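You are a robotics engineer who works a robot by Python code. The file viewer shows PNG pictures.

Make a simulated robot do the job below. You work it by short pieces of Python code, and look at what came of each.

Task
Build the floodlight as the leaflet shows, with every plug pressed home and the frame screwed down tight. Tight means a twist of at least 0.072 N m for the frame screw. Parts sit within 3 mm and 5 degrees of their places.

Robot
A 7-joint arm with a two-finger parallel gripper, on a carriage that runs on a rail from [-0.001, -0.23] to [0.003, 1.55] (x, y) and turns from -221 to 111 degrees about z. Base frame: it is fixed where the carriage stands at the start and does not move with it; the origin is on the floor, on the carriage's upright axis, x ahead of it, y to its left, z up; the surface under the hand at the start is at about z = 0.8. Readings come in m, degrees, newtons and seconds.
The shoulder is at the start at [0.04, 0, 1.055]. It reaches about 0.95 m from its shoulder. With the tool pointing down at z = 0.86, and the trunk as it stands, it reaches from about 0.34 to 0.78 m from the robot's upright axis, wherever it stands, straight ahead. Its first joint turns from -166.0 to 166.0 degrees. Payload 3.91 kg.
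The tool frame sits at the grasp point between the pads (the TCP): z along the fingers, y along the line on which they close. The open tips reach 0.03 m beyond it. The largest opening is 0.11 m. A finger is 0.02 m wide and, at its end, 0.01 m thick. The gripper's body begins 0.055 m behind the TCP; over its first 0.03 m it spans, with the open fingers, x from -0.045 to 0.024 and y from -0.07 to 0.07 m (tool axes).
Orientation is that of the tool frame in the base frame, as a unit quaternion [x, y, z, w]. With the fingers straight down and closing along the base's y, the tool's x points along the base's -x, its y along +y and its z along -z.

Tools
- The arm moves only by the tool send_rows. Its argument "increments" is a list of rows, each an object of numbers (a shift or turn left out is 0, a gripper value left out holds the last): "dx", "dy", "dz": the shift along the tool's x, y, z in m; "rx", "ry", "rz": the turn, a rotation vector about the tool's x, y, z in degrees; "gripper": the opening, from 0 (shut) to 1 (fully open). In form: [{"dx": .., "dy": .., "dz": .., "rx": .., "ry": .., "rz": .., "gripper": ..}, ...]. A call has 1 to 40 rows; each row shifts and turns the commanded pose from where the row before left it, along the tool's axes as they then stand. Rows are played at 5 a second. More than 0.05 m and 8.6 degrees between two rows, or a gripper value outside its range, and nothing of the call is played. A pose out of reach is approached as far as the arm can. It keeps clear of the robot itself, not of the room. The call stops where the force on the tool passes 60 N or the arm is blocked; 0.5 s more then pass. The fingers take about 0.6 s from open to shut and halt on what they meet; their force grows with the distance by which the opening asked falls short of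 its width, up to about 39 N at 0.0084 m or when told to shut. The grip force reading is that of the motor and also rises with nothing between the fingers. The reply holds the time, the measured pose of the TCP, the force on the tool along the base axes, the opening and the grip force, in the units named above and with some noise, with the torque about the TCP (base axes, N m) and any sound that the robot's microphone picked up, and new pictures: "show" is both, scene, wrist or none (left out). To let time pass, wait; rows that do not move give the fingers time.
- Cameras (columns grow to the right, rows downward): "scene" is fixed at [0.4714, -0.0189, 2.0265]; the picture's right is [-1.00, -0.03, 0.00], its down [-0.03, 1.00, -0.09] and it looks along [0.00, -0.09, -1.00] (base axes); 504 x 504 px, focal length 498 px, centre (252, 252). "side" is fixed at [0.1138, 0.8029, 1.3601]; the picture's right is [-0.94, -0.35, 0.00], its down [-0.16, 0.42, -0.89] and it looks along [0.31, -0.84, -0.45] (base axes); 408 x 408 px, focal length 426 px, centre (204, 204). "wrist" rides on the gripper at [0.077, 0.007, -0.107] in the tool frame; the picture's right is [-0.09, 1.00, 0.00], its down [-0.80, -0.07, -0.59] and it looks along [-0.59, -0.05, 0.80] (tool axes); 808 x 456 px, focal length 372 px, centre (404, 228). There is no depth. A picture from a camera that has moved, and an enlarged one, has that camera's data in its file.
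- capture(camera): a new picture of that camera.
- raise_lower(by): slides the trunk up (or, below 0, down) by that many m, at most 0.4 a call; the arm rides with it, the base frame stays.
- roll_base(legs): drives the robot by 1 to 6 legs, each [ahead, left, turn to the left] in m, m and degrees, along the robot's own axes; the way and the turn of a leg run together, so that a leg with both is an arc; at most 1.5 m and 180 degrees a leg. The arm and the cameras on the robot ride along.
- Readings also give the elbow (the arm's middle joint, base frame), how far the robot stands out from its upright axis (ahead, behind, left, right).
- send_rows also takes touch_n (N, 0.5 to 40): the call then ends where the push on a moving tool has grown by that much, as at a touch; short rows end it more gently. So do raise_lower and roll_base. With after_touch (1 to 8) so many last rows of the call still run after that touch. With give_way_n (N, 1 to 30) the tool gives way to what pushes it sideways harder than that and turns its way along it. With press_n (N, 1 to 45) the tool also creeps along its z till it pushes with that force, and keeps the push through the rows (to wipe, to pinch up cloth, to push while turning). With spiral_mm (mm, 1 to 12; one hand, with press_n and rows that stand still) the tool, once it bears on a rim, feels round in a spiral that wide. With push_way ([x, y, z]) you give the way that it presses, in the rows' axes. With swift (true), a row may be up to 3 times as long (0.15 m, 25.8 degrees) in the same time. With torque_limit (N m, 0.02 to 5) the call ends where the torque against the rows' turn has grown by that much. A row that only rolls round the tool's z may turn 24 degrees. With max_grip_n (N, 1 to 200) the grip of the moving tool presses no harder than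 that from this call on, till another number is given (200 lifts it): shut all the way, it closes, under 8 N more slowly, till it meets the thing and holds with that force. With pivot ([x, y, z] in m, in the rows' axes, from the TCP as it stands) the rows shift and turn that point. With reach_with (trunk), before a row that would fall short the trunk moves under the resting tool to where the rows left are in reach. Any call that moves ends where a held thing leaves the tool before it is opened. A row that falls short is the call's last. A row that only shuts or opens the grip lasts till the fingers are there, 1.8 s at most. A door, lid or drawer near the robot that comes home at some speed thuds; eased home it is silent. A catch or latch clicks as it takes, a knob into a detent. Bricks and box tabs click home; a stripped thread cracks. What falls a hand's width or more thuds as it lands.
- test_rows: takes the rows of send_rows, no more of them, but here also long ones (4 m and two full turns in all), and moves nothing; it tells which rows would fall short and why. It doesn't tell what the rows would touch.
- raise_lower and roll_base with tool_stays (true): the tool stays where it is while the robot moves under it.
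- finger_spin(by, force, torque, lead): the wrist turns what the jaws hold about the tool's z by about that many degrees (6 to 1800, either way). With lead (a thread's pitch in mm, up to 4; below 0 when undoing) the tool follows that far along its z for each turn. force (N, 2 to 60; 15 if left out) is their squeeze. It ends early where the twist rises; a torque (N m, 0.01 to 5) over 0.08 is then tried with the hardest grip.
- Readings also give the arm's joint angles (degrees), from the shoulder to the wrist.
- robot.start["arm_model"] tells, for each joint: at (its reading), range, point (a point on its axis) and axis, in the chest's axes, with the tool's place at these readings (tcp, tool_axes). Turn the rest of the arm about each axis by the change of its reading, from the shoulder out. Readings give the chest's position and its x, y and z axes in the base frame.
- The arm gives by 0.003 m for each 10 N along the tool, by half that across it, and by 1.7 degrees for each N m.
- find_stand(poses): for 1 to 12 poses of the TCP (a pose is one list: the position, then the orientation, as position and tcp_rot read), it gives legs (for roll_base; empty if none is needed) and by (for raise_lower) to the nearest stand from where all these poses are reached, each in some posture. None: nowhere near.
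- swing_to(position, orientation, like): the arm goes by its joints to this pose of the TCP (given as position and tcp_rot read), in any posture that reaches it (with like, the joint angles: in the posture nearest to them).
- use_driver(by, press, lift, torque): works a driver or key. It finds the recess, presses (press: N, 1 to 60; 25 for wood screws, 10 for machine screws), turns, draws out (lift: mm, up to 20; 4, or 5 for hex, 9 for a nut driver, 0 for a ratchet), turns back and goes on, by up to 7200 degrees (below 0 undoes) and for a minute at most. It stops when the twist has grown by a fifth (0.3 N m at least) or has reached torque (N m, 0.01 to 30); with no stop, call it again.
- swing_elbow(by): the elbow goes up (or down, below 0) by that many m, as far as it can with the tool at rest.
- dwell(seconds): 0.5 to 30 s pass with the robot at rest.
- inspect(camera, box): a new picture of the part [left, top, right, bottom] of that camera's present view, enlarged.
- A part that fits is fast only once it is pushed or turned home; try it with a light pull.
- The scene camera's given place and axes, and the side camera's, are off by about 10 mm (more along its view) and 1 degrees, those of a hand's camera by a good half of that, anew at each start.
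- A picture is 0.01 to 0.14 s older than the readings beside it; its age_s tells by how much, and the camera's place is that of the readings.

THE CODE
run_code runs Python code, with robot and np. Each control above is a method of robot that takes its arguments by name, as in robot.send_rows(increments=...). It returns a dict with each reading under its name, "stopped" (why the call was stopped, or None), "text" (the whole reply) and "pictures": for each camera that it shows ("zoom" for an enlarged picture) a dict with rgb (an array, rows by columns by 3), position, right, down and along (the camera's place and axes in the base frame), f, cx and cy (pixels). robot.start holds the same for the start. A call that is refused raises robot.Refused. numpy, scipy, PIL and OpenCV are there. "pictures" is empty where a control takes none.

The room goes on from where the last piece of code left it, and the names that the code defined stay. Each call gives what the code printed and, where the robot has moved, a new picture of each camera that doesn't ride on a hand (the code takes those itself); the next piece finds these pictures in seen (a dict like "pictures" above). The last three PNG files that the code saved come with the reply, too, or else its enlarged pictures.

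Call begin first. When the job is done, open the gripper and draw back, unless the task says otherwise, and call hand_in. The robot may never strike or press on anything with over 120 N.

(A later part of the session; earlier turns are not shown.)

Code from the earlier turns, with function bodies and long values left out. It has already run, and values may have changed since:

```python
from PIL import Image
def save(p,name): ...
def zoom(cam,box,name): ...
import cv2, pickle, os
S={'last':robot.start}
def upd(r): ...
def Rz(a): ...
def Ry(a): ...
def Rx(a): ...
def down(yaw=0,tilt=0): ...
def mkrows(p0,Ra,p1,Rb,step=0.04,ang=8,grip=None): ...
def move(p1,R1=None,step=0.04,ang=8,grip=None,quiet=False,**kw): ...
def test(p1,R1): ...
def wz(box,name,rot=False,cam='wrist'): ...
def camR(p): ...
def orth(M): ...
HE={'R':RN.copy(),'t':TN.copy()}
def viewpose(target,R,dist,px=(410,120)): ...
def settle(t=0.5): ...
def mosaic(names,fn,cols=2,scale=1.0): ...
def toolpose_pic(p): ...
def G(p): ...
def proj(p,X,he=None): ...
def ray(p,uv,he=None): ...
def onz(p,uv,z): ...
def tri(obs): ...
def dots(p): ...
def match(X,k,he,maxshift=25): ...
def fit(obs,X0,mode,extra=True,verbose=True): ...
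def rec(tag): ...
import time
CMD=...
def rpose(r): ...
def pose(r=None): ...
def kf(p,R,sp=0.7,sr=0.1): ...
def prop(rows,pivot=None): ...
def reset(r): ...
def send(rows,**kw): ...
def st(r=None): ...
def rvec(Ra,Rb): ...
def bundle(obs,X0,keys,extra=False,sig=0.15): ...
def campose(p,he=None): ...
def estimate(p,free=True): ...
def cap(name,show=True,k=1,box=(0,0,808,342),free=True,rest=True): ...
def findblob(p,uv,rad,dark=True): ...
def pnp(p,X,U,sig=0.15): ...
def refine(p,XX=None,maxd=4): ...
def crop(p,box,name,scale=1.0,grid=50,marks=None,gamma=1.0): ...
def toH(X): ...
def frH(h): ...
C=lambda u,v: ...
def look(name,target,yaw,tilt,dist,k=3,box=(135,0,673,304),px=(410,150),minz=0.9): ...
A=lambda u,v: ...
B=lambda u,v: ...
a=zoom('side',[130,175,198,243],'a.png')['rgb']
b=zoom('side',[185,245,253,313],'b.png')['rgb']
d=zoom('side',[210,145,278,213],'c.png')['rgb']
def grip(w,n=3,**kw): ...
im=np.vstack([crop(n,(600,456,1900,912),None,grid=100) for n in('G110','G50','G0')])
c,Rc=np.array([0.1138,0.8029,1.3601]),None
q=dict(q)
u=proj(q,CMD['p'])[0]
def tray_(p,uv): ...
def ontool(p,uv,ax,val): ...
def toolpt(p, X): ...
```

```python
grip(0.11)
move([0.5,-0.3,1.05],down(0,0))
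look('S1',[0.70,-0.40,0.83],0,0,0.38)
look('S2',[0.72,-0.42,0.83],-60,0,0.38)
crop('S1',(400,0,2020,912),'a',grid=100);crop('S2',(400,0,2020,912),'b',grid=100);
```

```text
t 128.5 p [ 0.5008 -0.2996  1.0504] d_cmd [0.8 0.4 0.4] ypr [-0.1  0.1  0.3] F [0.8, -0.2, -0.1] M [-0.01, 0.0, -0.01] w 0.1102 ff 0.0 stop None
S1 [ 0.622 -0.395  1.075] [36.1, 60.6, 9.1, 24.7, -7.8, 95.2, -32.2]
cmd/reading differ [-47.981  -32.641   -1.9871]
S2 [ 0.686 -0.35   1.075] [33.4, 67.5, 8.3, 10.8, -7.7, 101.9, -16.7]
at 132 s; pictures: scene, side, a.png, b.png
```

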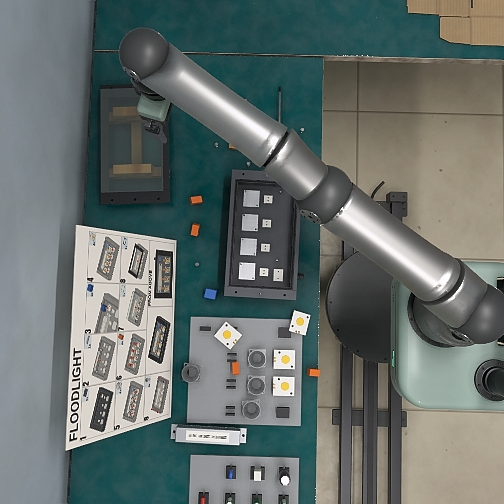

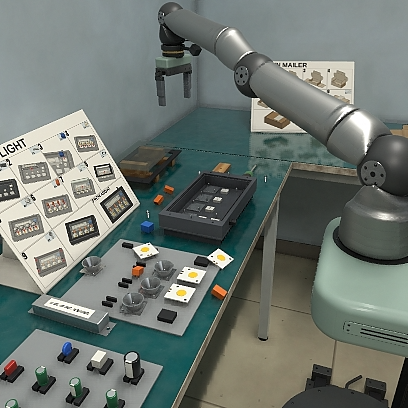

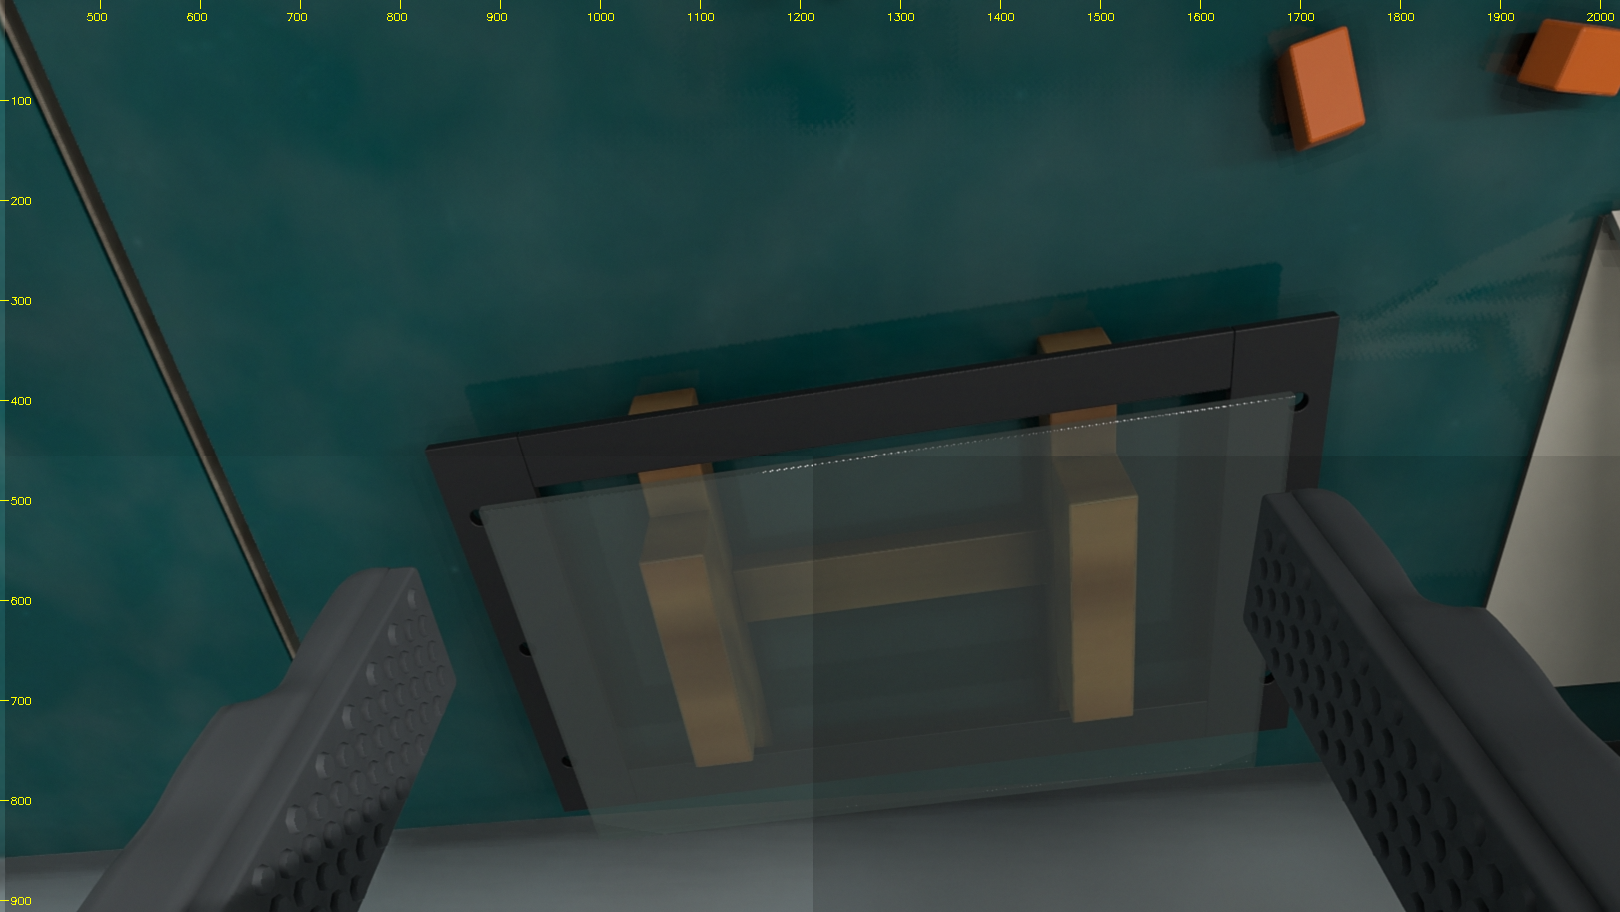

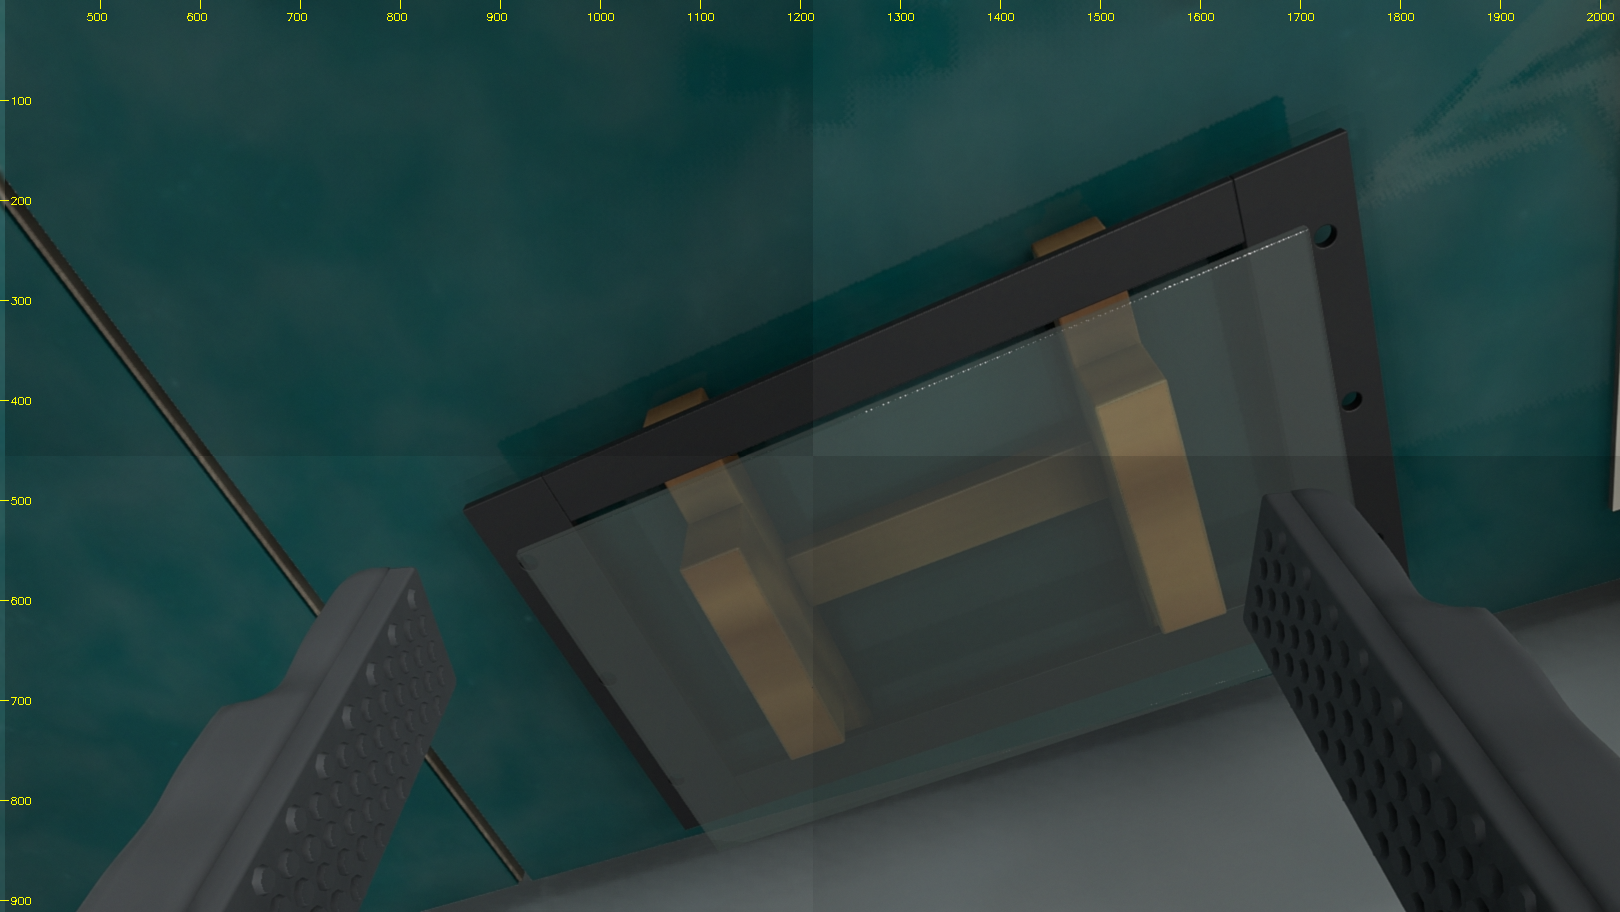

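```python
def send(rows,**kw):
    r=upd(robot.send_rows(increments=rows,**kw)); S['txt']=r['text']
    if r['stopped'] or any(k in kw for k in('press_n','give_way_n','spiral_mm','pivot')): reset(r)
    else:
        prop(rows); p,R=rpose(r)
        Fm=np.linalg.norm(r['ft_force'])
        if np.linalg.norm(p-CMD['p'])>0.004+Fm*0.0004 or np.degrees(np.linalg.norm(rvec(R,CMD['R'])))>2.0 or 'short' in r['text']:
            print('!! off the command',np.round((p-CMD['p'])*1000,1),np.round(np.degrees(rvec(R,CMD['R'])),1),r['text'].split('\n')[-3:]); reset(r); r['short']=True
    return r
def move(p1,R1=None,step=0.04,ang=8,grip=None,quiet=False,check=True,**kw):
    p0,Ra=pose()
    if R1 is None: R1=Ra
    rows=mkrows(p0,Ra,p1,R1,step,ang,grip)
    if check and (np.linalg.norm(np.array(p1)-p0)>0.03 or np.linalg.norm(rvec(Ra,R1))>0.15):
        t=robot.test_rows(increments=mkrows(p0,Ra,p1,R1)[:40])['text']
        if not t.startswith('every row'): raise Exception('not in reach: '+t)
    for i in range(0,len(rows),40):
        r=send(rows[i:i+40],**kw)
        if r['stopped'] or r.get('short'): break
    if not quiet or r['stopped'] or r.get('short'): st(r)
    if (r['stopped'] and not kw) or r.get('short'): raise Exception('move stopped: '+str(r['stopped']))
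    return r
reset(S['last']); st()
A=lambda u,v:('S1',(u+400,v)); B=lambda u,v:('S2',(u+400,v))
r=send(mkrows(*pose(),[0.55,-0.35,1.06],down(-20,0))); st(); print(r['text'])
look('S3',[0.72,-0.42,0.83],0,25,0.40)
crop('S3',(400,0,2020,912),'a',grid=100);
```

```text
t 131.9 p [ 0.6383 -0.3818  1.0727] d_cmd [0. 0. 0.] ypr [-15.2   0.1   0.2] F [-0.1, -0.07, 0.01] M [0.02, -0.01, 0.0] w 0.1102 ff 0.0 stop None
t 133.2 p [ 0.5493 -0.35    1.0605] d_cmd [-0.7  0.   0.5] ypr [-19.6  -0.2  -0.3] F [0.4, -0.8, -0.3] M [0.02, 0.01, 0.03] w 0.1102 ff 0.1 stop None
time: 133.2
position: [0.5493, -0.35, 1.0605]
tcp_rot: [0.17, 0.985, -0.003, 0.001]
ft_force: [0.4, -0.8, -0.3]
moment: [0.02, 0.01, 0.03]
grip_width: 0.1102
finger_force: 0.1
joint angles: [39.0, 37.7, 7.9, 69.2, -5.3, 73.2, -11.7]
elbow: [0.2475, -0.1615, 1.3332]
joints allow a turn about the tool's z of: [200.0, -180.0]
trunk travel left (down, up): [-0.5, 0.09]
robot x, y, heading: [0.0016, 0.0008, 0.2]
stands out: [0.603, 0.209, 1.76, 0.44]
chest position: [0.0001, 0.0007, 1.0545]
chest axes: [[1.0, 0.0, -0.0002], [0.0, 1.0, 0.0001], [0.0002, -0.0001, 1.0]]
S3 [ 0.531 -0.414  1.032] [61.1, 35.2, 23.0, 84.2, 5.7, 44.5, -48.1]
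at 135 s; pictures: scene, side, a.png
```

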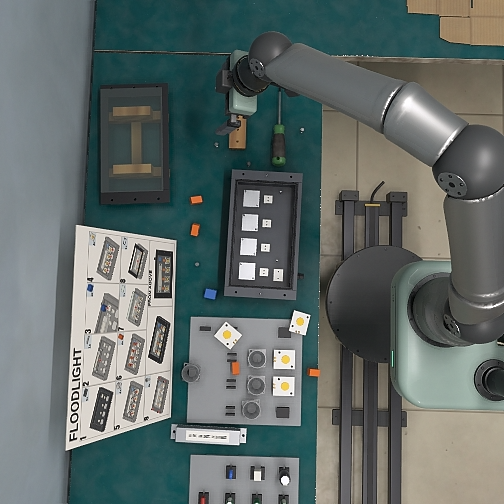

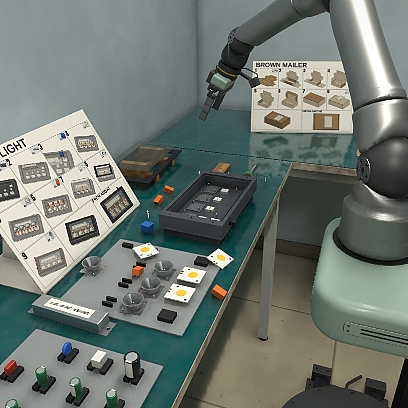

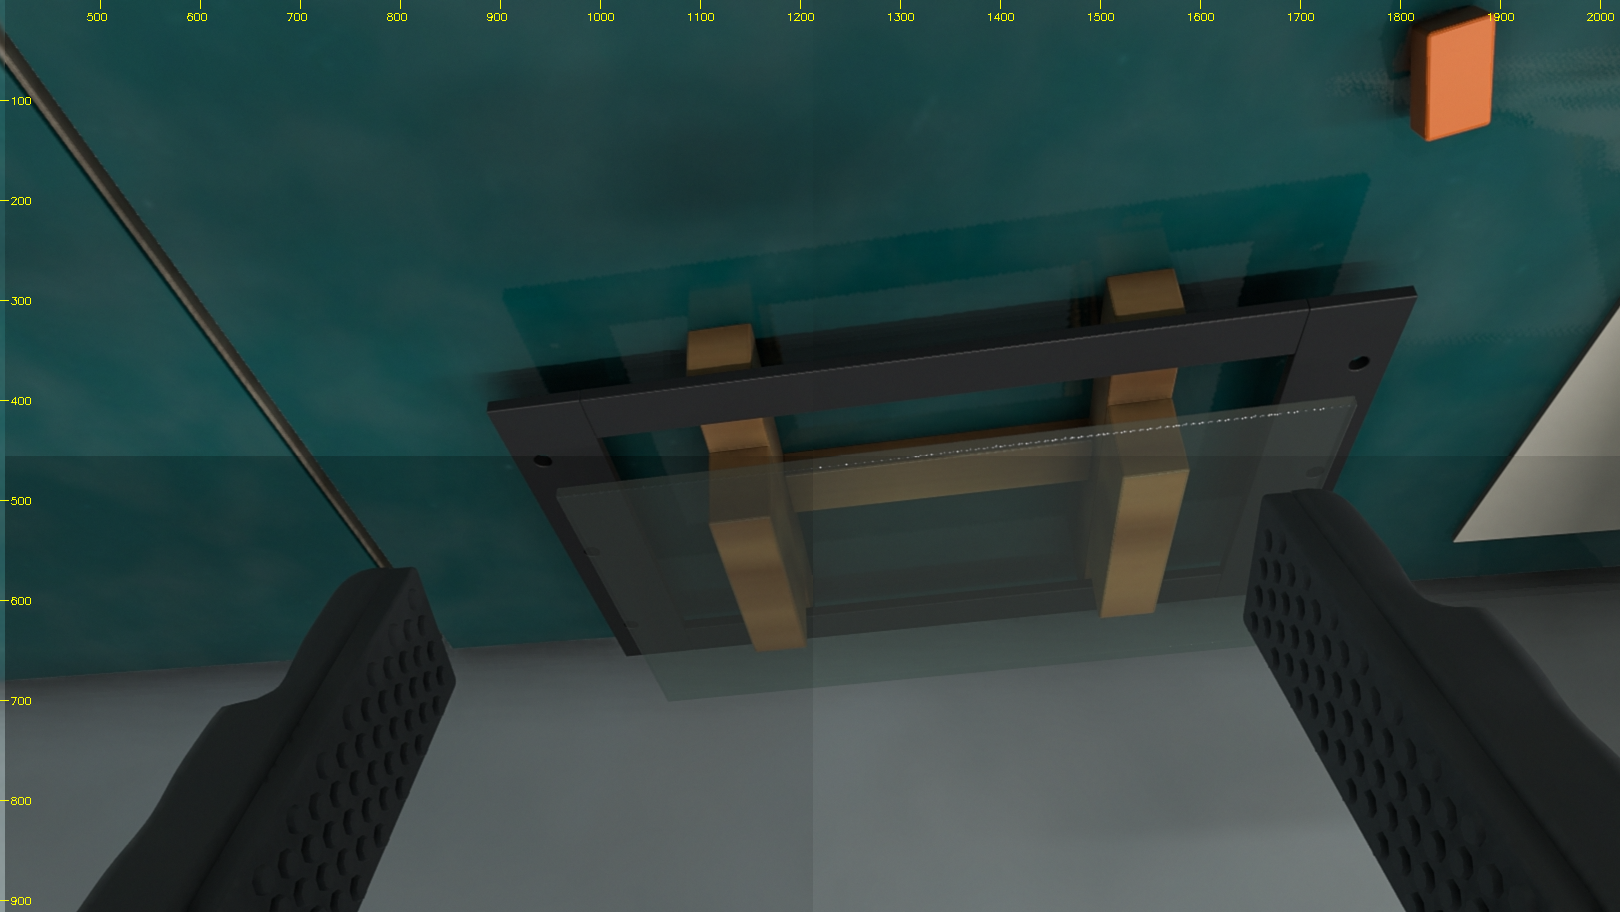

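```python
A=lambda u,v:('S1',(u+400,v)); B=lambda u,v:('S2',(u+400,v)); C=lambda u,v:('S3',(u+400,v))
Fs={'fr c0':[A(425,450),B(463,510),C(487,411)],'fr c1':[A(1339,317),B(1347,134),C(1417,295)],'fr c2':[A(565,811),B(686,829),C(626,656)],
'fr h0':[A(479,517),C(542,461)],'fr h1':[A(1299,401),B(1326,236),C(1359,363)],'fr in0':[A(538,488),B(573,523),C(598,437)],'fr in1':[A(1231,388),B(1246,241),C(1296,353)],
'gl c0':[A(480,511),B(517,555),C(557,497)],'gl c1':[A(1296,397),B(1309,231),C(1356,406)],'gl c2':[A(600,836),B(720,852),C(667,701)],
'st0':[A(641,562),B(681,571),C(709,522)],'st1':[A(1138,494),B(1167,379),C(1189,469)],'st2':[A(697,767),B(793,759),C(756,651)],'ft':[A(695,388),B(703,388),C(751,323)],'lf':[A(1602,215),C(1620,305)]}
for k,o in Fs.items():
    X,res=tri(o); print(k,np.round(X*1000,1),res)
look('W1',[0.44,-0.41,0.81],0,-15,0.33)
crop('W1',(400,0,2020,912),'a',grid=100);
look('W2',[0.44,-0.41,0.81],90,10,0.33)
crop('W2',(400,0,2020,912),'b',grid=100);
```

```text
fr c0 [ 687.5 -533.6  827.8] [0.45 0.62 0.18]
fr c1 [ 672.8 -237.3  827.7] [0.24 0.18 0.09]
fr c2 [ 853.  -525.   828.1] [0.41 0.93 0.6 ]
fr h0 [ 713.5 -522.8  828.8] [0.09 0.09]
fr h1 [ 698.7 -246.2  829.5] [0.09 0.16 0.14]
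fr in0 [ 705.6 -500.4  827. ] [0.24 0.19 0.43]
fr in1 [ 692.  -268.4  829.1] [0.23 0.17 0.06]
gl c0 [ 696.2 -509.8  859.4] [0.24 0.59 0.35]
gl c1 [ 683.3 -260.3  860.4] [0.16 0.13 0.22]
gl c2 [ 841.2 -502.4  859.4] [1.03 1.14 0.79]
st0 [ 722.6 -464.3  854.3] [0.13 0.28 0.34]
st1 [ 713.3 -302.7  855.5] [0.22 0.44 0.34]
st2 [ 811.7 -459.5  854.9] [0.53 0.83 0.31]
ft [ 686.  -444.5  799.9] [0.27 0.32 0.07]
lf [ 635.8 -205.5  875.9] [7.71 7.71]
W1 [ 0.436 -0.406  1.017] [47.3, 38.0, 8.2, 77.2, -15.1, 77.1, -35.3]
W2 [ 0.436 -0.501  0.996] [68.0, 52.8, 30.7, 58.4, -17.1, 81.6, -132.9]
at 140 s; pictures: scene, side, a.png, b.png
```

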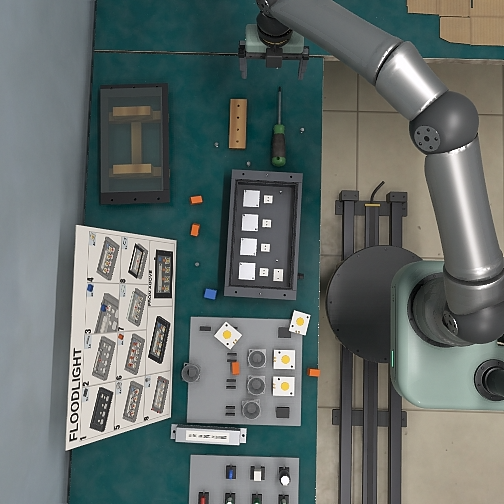

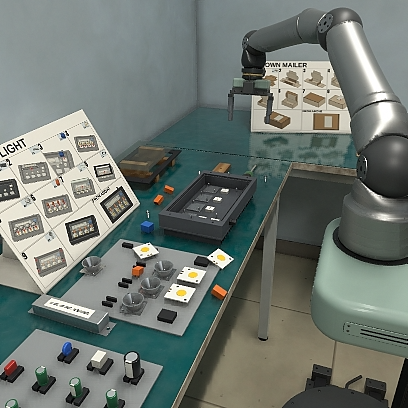

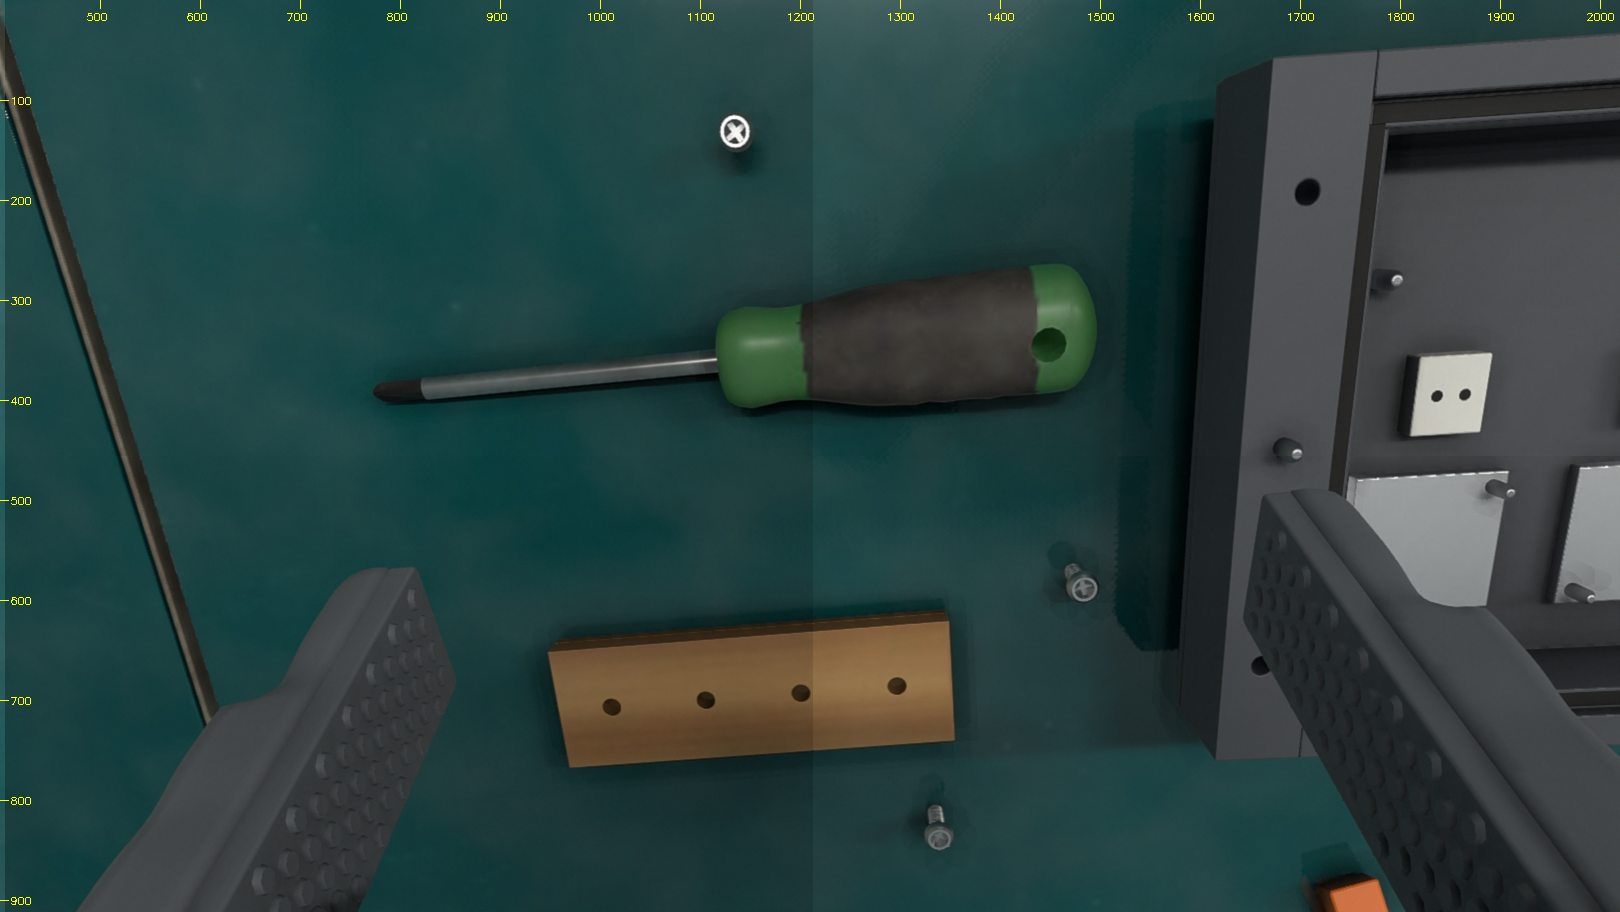

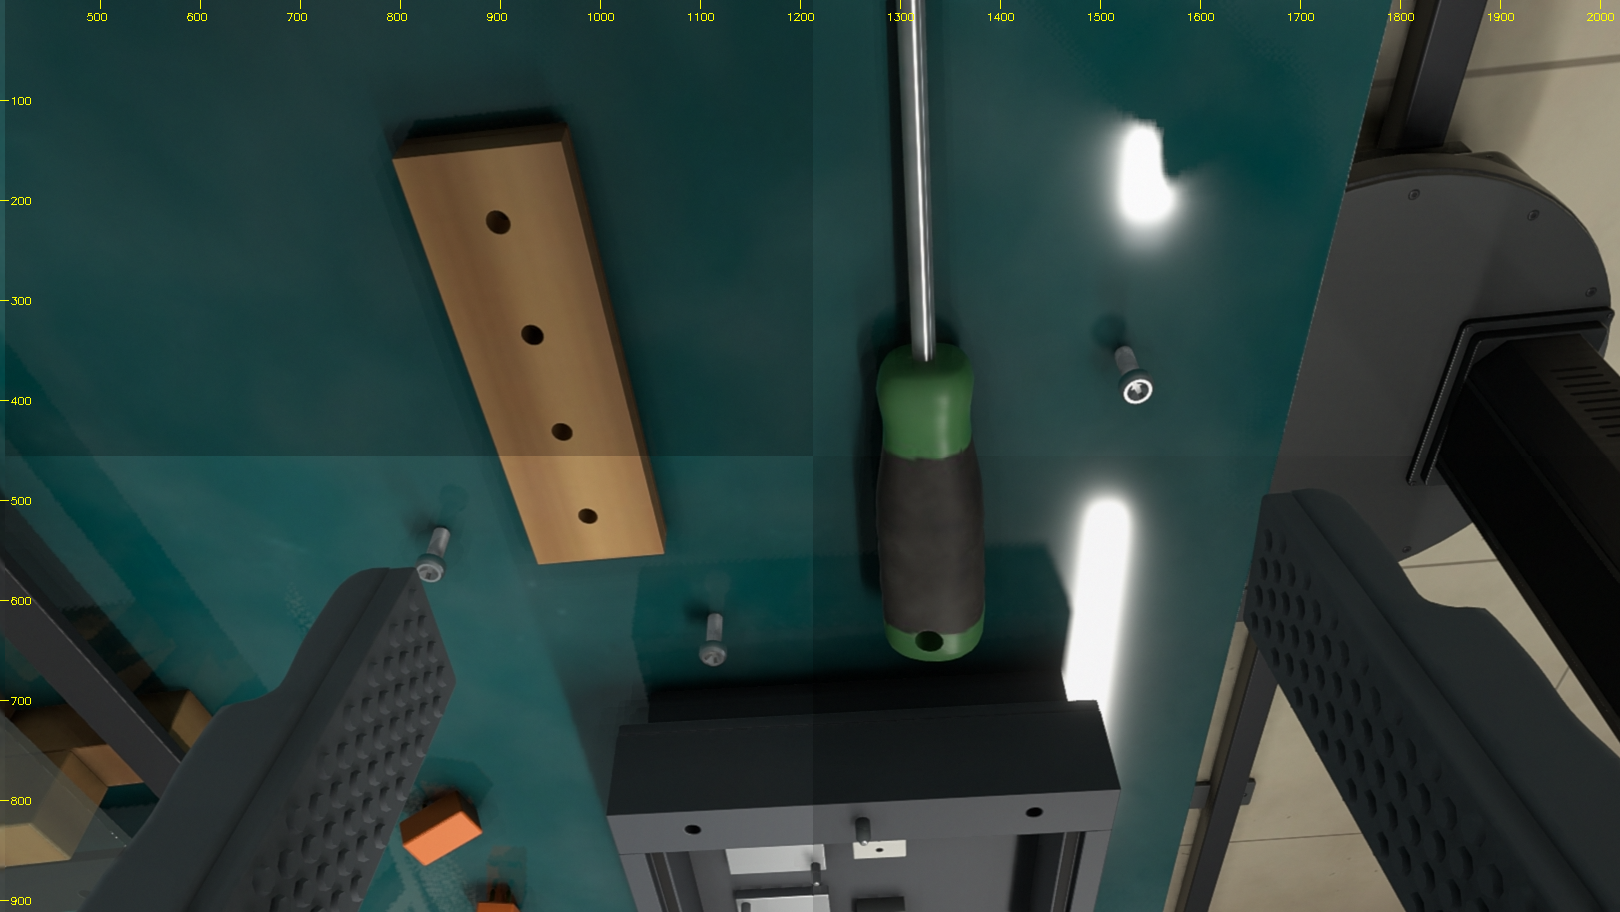

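```python
A=lambda u,v:('W1',(u+400,v)); B=lambda u,v:('W2',(u+400,v))
Fs={'s0':[A(735,131),B(1138,391)],'s1':[A(1083,588),B(712,656)],'s2':[A(939,838),B(430,572)],'s2 foot':[A(936,809),B(441,532)],'bh0':[A(612,707),B(498,222)],'bh1':[A(706,700),B(532,335)],'bh2':[A(801,693),B(562,432)],'bh3':[A(897,686),B(588,516)],'hh':[A(1307,191),B(1034,812)],'hp':[A(1297,453),B(865,842)],'hc':[A(1273,58),B(1120,789)],'hc2':[A(1216,759),B(607,816)]}
for k,o in Fs.items():
    X,res=tri(o); print(k,np.round(X*1000,1),res,np.round(toH(X),1))
def force(r=None):
    r=r or S['last']; return np.array(r.get('mean force',r['ft_force']),float)
def creep(vec,step=0.0005,fmax=3.0,verbose=True,n=3,F0=None,**kw):
    """step along vec (base axes) and stop when the force has changed by fmax"""
    vec=np.array(vec,float); N=int(np.ceil(np.linalg.norm(vec)/step-1e-6)); 
    if F0 is None: F0=force(settle(1.0))
    out=[]
    for i in range(N):
        t=CMD['R'].T@(vec/N)
        r=send([dict(dx=float(t[0]),dy=float(t[1]),dz=float(t[2]))]+[{'dx':0}]*n,**kw)
        F=force(r)-F0; out.append((CMD['p'].copy(),F,r['moment']))
        snd=[l for l in r['text'].split('\n') if 'sound' in l or 'heard' in l or 'click' in l]
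        if verbose and (np.linalg.norm(F)>0.7 or i==N-1 or snd): print('  cmd',np.round(CMD['p']*1000,1),'read',np.round(np.array(r['position'])*1000,1),'F',np.round(F,1),'M',r['moment'],'w',r['grip_width'],snd or '')
        if r['stopped']: print('stopped',r['stopped']); return True,out
        if np.linalg.norm(F)>fmax: return True,out
    return False,out
move([0.45,-0.2,1.0],down(0,0)); cap('t',show=False); refine('t')
move([0.42,0.1,1.0],down(0,0),grip=0); cap('t',show=False)
move([0.40,0.315,0.95],down(0,0)); cap('t',show=False)
move([0.40,0.315,0.88],down(0,0)); cap('t')
```

```text
s0 [ 356.2 -426.9  819.9] [0.03 0.03] [ -72.7 -266.8  819.9]
s1 [ 485.5 -340.   819.3] [0.25 0.25] [  53.5 -175.2  819.3]
s2 [ 565.  -386.3  819.8] [0.1 0.1] [ 134.6 -218.7  819.8]
s2 foot [ 565.8 -385.7  799.5] [0.46 0.46] [ 135.3 -218.1  799.5]
bh0 [ 514.3 -486.2  811.8] [0.05 0.05] [  87.4 -320.3  811.8]
bh1 [ 514.4 -456.1  811.9] [0.12 0.12] [  86.5 -290.3  811.9]
bh2 [ 514.4 -426.1  812. ] [0.08 0.08] [  85.4 -260.2  812. ]
bh3 [ 514.5 -396.   812. ] [0.01 0.01] [  84.5 -230.2  812. ]
hh [ 384.2 -298.6  861.9] [0.13 0.13] [ -49.2 -137.5  861.9]
hp [ 440.2 -300.4  870.4] [0.18 0.18] [   6.7 -137.3  870.4]
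hc [ 357.3 -307.4  861.7] [0.13 0.13] [ -75.8 -147.3  861.7]
hc2 [ 522.6 -313.3  861.9] [0.14 0.14] [  89.5 -147.2  861.9]
t 143.0 p [ 0.4501 -0.1996  0.9989] d_cmd [ 0.1  0.4 -1.1] ypr [-0.1 -0.1 -0.5] F [-0.7, -0.3, -0.1] M [-0.03, 0.01, 0.02] w 0.1102 ff 0.1 stop None
pnp n 9 shift [-0.03 -0.09 -0.26] [-0.01  0.   -0.01] px 0.04
t 145.5 p [0.4216 0.1008 0.9997] d_cmd [ 1.6  0.8 -0.3] ypr [ 0.  -0.2  0. ] F [-1.3, -1.1, -0.6] M [0.02, -0.01, -0.01] w 0.0 ff 30.5 stop None
t 147.6 p [0.3989 0.3146 0.9511] d_cmd [-1.1 -0.4  1.1] ypr [-0.   0.1 -0.1] F [0.8, -0.7, 0.6] M [0.01, -0.01, 0.01] w 0.0 ff 30.1 stop None
t 148.9 p [0.3994 0.3163 0.8794] d_cmd [-0.6  1.3 -0.6] ypr [ 0.  -0.1  0. ] F [0.3, -0.5, 0.0] M [0.0, -0.02, 0.01] w 0.0 ff 30.5 stop None
at 149 s; pictures: scene, side, t.png
```

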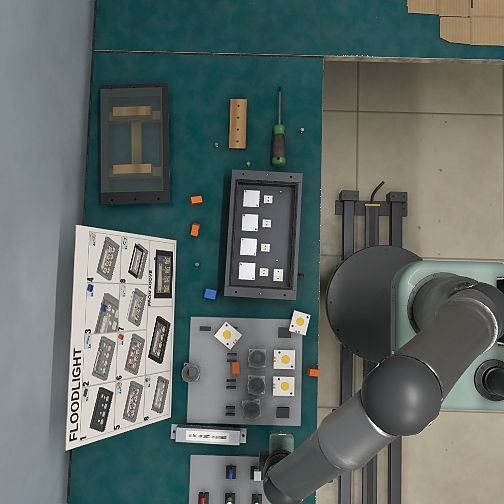

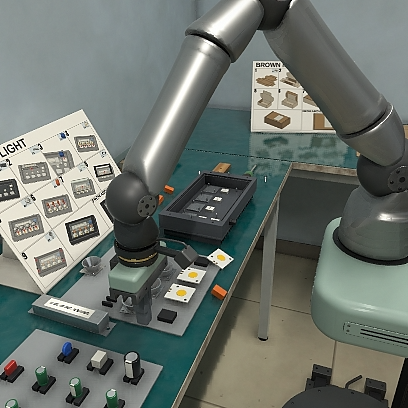

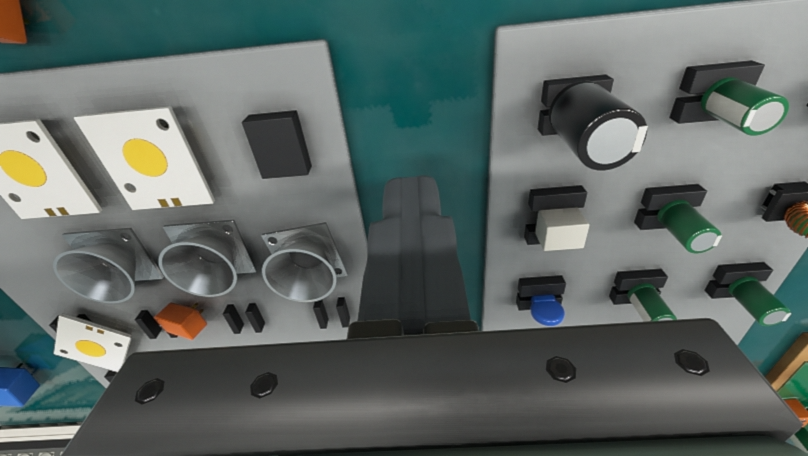

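```python
move([0.40,0.315,0.835],step=0.015); cap('t',show=False)
t0=time.time()
hit,out=creep([0,0,-0.008],0.0005,5.0); print(time.time()-t0)
print(S['txt'])
move([0.40,0.315,0.90],step=0.02)
```

```text
t 150.3 p [0.3992 0.3153 0.8351] d_cmd [-0.8  0.3  0.1] ypr [-0.1 -0.1  0. ] F [-0.5, 0.0, -0.6] M [0.0, -0.01, -0.02] w 0.0 ff 30.7 stop None
  cmd [400.  315.  829.1] read [401.1 315.1 830.4] F [-0.1  0.1  2.4] M [-0.01, 0.04, 0.01] w 0.0 
  cmd [400.  315.  828.6] read [401.1 315.1 830.4] F [ 0.2 -0.4  2. ] M [0.0, 0.01, 0.02] w 0.0 
  cmd [400.  315.  828.1] read [401.1 315.1 830.4] F [-0.3 -0.9  5.1] M [-0.03, 0.05, -0.01] w 0.0 
11.565615177154541
time: 164.3
position: [0.4011, 0.3151, 0.8304]
tcp_rot: [0.001, 1.0, 0.0, 0.001]
ft_force: [0.1, -0.7, 5.0]
mean force: [-0.22, -0.69, 5.35]
moment: [-0.03, 0.05, -0.01]
grip_width: 0.0
finger_force: 30.3
joint angles: [-23.0, 41.0, 22.7, 111.5, -27.9, 32.8, 64.5]
elbow: [0.285, 0.1179, 1.3215]
joints allow a turn about the tool's z of: [180.0, -270.0]
trunk travel left (down, up): [-0.5, 0.09]
robot x, y, heading: [0.0016, 0.0008, 0.2]
stands out: [0.454, 0.209, 1.76, 0.44]
chest position: [-0.0005, -0.0004, 1.055]
chest axes: [[1.0, 0.0, 0.0002], [0.0, 1.0, 0.0002], [-0.0002, -0.0002, 1.0]]
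t 165.6 p [0.3993 0.315  0.9003] d_cmd [-0.7  0.   0.3] ypr [-0.1 -0.2  0.1] F [-0.4, 1.0, 0.1] M [0.01, 0.03, -0.03] w 0.0 ff 30.6 stop None
at 166 s; pictures: scene, side
```

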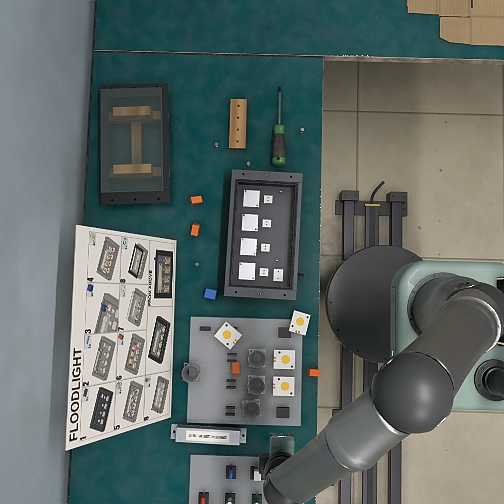

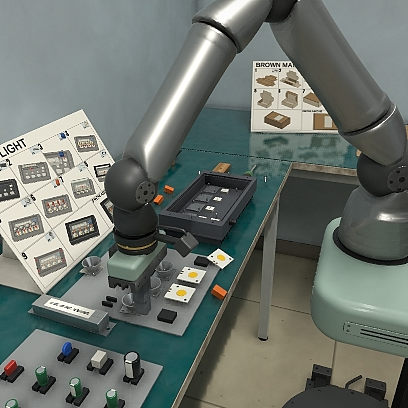

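```python
move([0.45,0.30,0.98],down(0,0),grip=1.0)
look('D1',[0.56,0.311,0.81],0,-15,0.30)
crop('D1',(800,0,1700,912),'a',grid=100);
look('D2',[0.56,0.311,0.81],-70,0,0.30)
crop('D2',(500,0,1900,912),'b',grid=100);
```

```text
t 166.6 p [0.4514 0.3005 0.9803] d_cmd [1.4 0.5 0.3] ypr [-0.1 -0.2  0.1] F [-0.2, 0.4, 0.9] M [-0.03, -0.02, 0.01] w 0.1097 ff 0.0 stop None
D1 [0.562 0.314 0.988] [-13.6, 51.0, 30.0, 63.6, -14.3, 82.5, 39.4]
D2 [0.548 0.354 0.982] [-27.6, 42.2, 11.9, 74.8, -8.5, 63.8, 110.3]
at 171 s; pictures: scene, side, a.png, b.png
```

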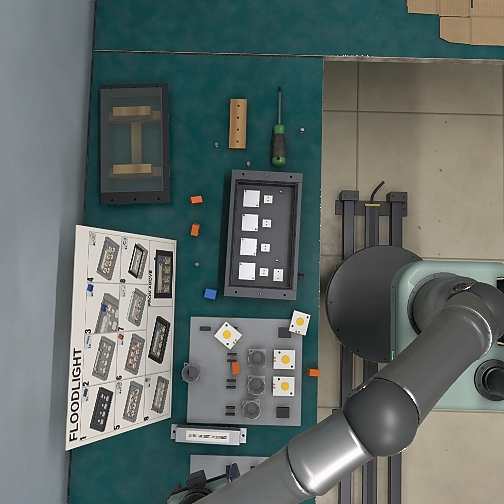

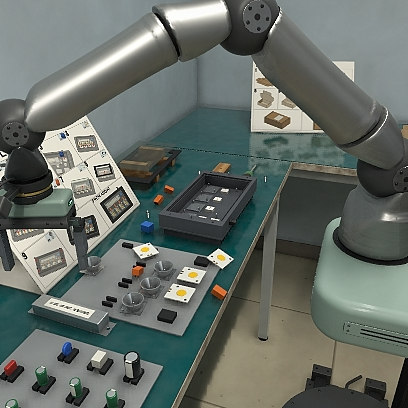

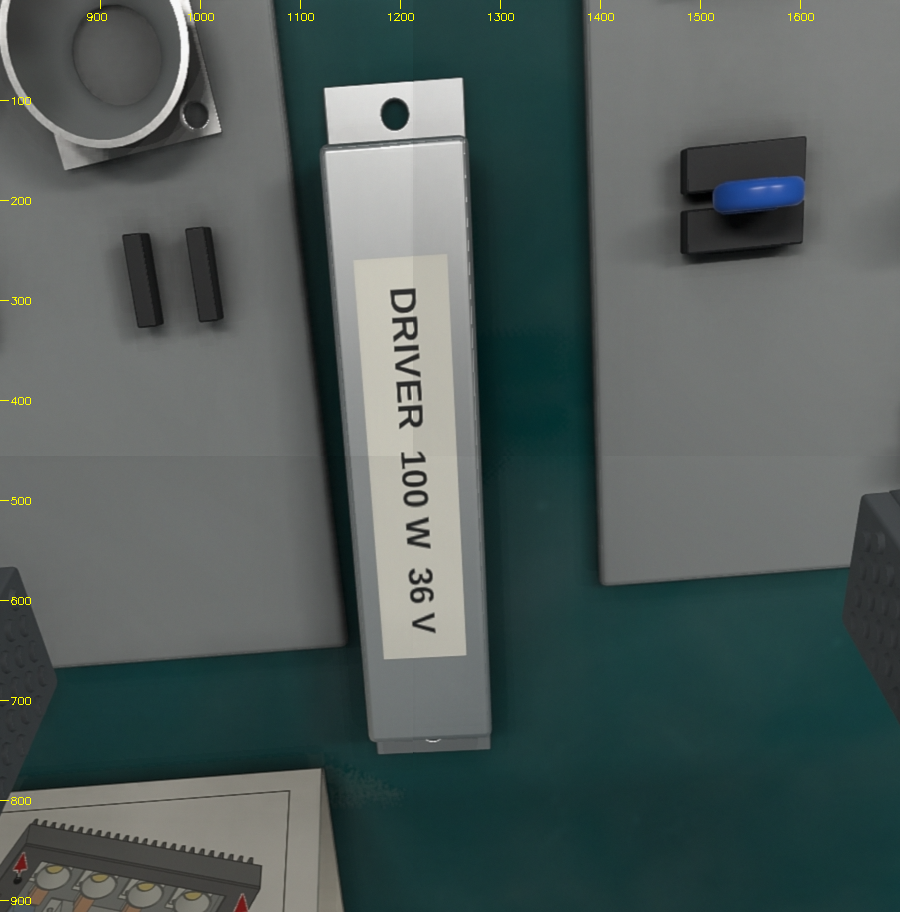

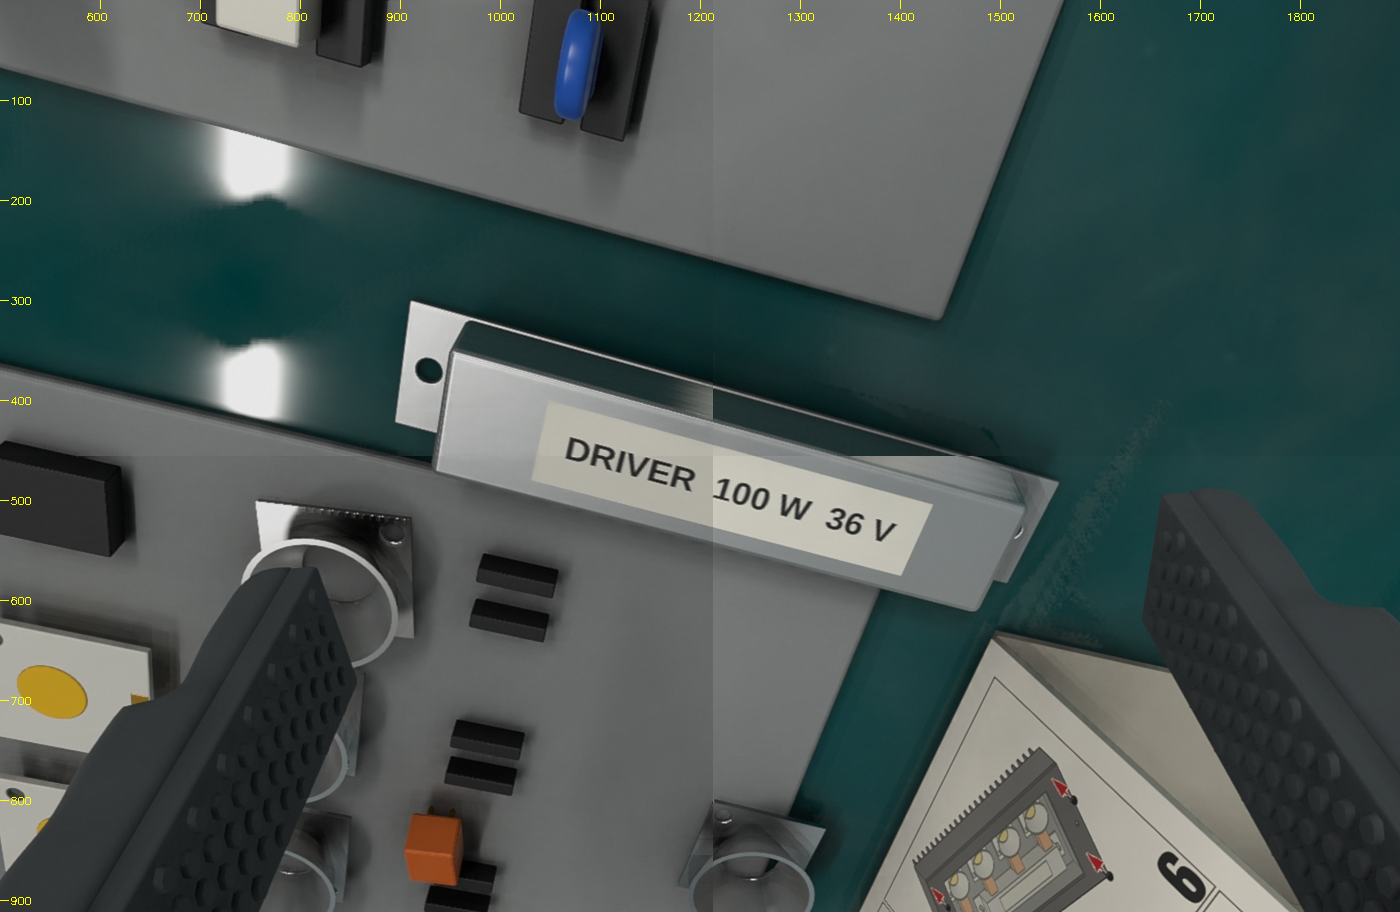

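```python
A=lambda u,v:('D1',(u+800,v)); B=lambda u,v:('D2',(u+500,v))
Fs={'h0':[A(395,113.5),B(429,370)],'c0':[A(324,88),B(395,422)],'c1':[A(463,78),B(411,301)],'c2':[A(491,748),B(1059,482)],'c3':[A(378,754),B(1007,582)],
'l0':[A(353,260),B(532,480)],'l1':[A(447,254),B(548,401)],'l2':[A(466,655),B(933,505)],'l3':[A(384,659),B(901,576)],'lf':[A(324,769),B(995,636)]}
T={}
for k,o in Fs.items():
    X,res=tri(o); T[k]=X; print(k,np.round(X*1000,1),res)
cen=(T['c0']+T['c1']+T['c2']+T['c3'])/4; lc=(T['l0']+T['l1']+T['l2']+T['l3'])/4
ax=(T['c2']+T['c3']-T['c0']-T['c1']); print(cen,lc,np.degrees(np.arctan2(ax[1],ax[0])),np.linalg.norm(ax)/2,np.linalg.norm((cen-T['h0'])[:2]))
print(np.linalg.norm(onz(*A(381,114),0.8015)-onz(*A(409,113),0.8015)))
```

```text
h0 [480.  309.7 801.7] [0.09 0.09]
c0 [472.8 293.2 802. ] [0.16 0.16]
c1 [474.1 326.7 802.6] [0.15 0.15]
c2 [651.6 321.3 802.1] [0.16 0.16]
c3 [651.2 287.3 800.8] [0.27 0.27]
l0 [512.  297.5 825.1] [0.06 0.06]
l1 [512.6 319.6 826.1] [0.18 0.18]
l2 [612.7 316.4 825.4] [0.2 0.2]
l3 [612.  294.4 825.3] [0.16 0.16]
lf [653.2 271.  804.8] [0.03 0.03]
[0.5624 0.3071 0.8019] [0.5623 0.307  0.8255] -1.819116794467137 0.17802098812562228 0.08242253302448785
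0.006829901368768339
at 171 s; pictures: none, as the robot has not moved
```

```python
DR=down(-1.82,0)
move([0.5624,0.3071,0.93],DR,grip=0.05/0.11); cap('t',show=False)
move([0.5624,0.3071,0.87],DR,step=0.015); cap('t',show=False)
move([0.5624,0.3071,0.842],DR,step=0.01); p=cap('Dg0',k=2,box=(202,0,606,228),show=False)
st(grip(0.0,n=6,max_grip_n=25))
F0=force(settle(1))
move([0.5624,0.3071,0.87],DR,step=0.006); print(force(settle(1))-F0)
p=cap('Dg1',k=2,box=(202,0,606,228),show=False); st()
mosaic([crop(n,(404,0,1212,684),None) for n in('Dg0','Dg1')],'a.png')
```

```text
t 173.0 p [0.5624 0.3089 0.9302] d_cmd [0.  1.8 0.2] ypr [-1.7  0.2 -0. ] F [0.3, -0.5, -0.1] M [0.01, -0.03, -0.01] w 0.0497 ff 0.0 stop None
t 174.6 p [0.5623 0.3073 0.8707] d_cmd [-0.1  0.2  0.7] ypr [-1.8  0.2 -0. ] F [0.1, -0.5, 0.8] M [0.01, -0.01, -0.06] w 0.0497 ff 0.0 stop None
t 176.0 p [0.5626 0.3075 0.8422] d_cmd [0.2 0.4 0.2] ypr [-1.8  0.2 -0. ] F [-0.8, 0.6, -0.7] M [-0.04, 0.01, 0.02] w 0.0497 ff 0.0 stop None
t 178.9 p [0.5623 0.3076 0.8426] d_cmd [-0.1  0.5  0.6] ypr [-1.8  0.2 -0. ] F [-0.07, -0.02, 0.03] M [-0.01, -0.09, 0.02] w 0.0334 ff 23.6 stop None
t 181.3 p [0.5626 0.3069 0.8696] d_cmd [ 0.2 -0.2 -0.4] ypr [-1.8  0.2 -0. ] F [0.4, -0.4, -2.9] M [0.01, -0.02, 0.02] w 0.0334 ff 23.3 stop None
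[ 0.92  0.54 -2.52]
t 182.8 p [0.5626 0.307  0.8696] d_cmd [ 0.2 -0.  -0.3] ypr [-1.8  0.2 -0. ] F [-0.04, -0.35, -2.14] M [-0.01, 0.0, -0.02] w 0.0334 ff 23.6 stop None
at 183 s; pictures: scene, side, a.png
```

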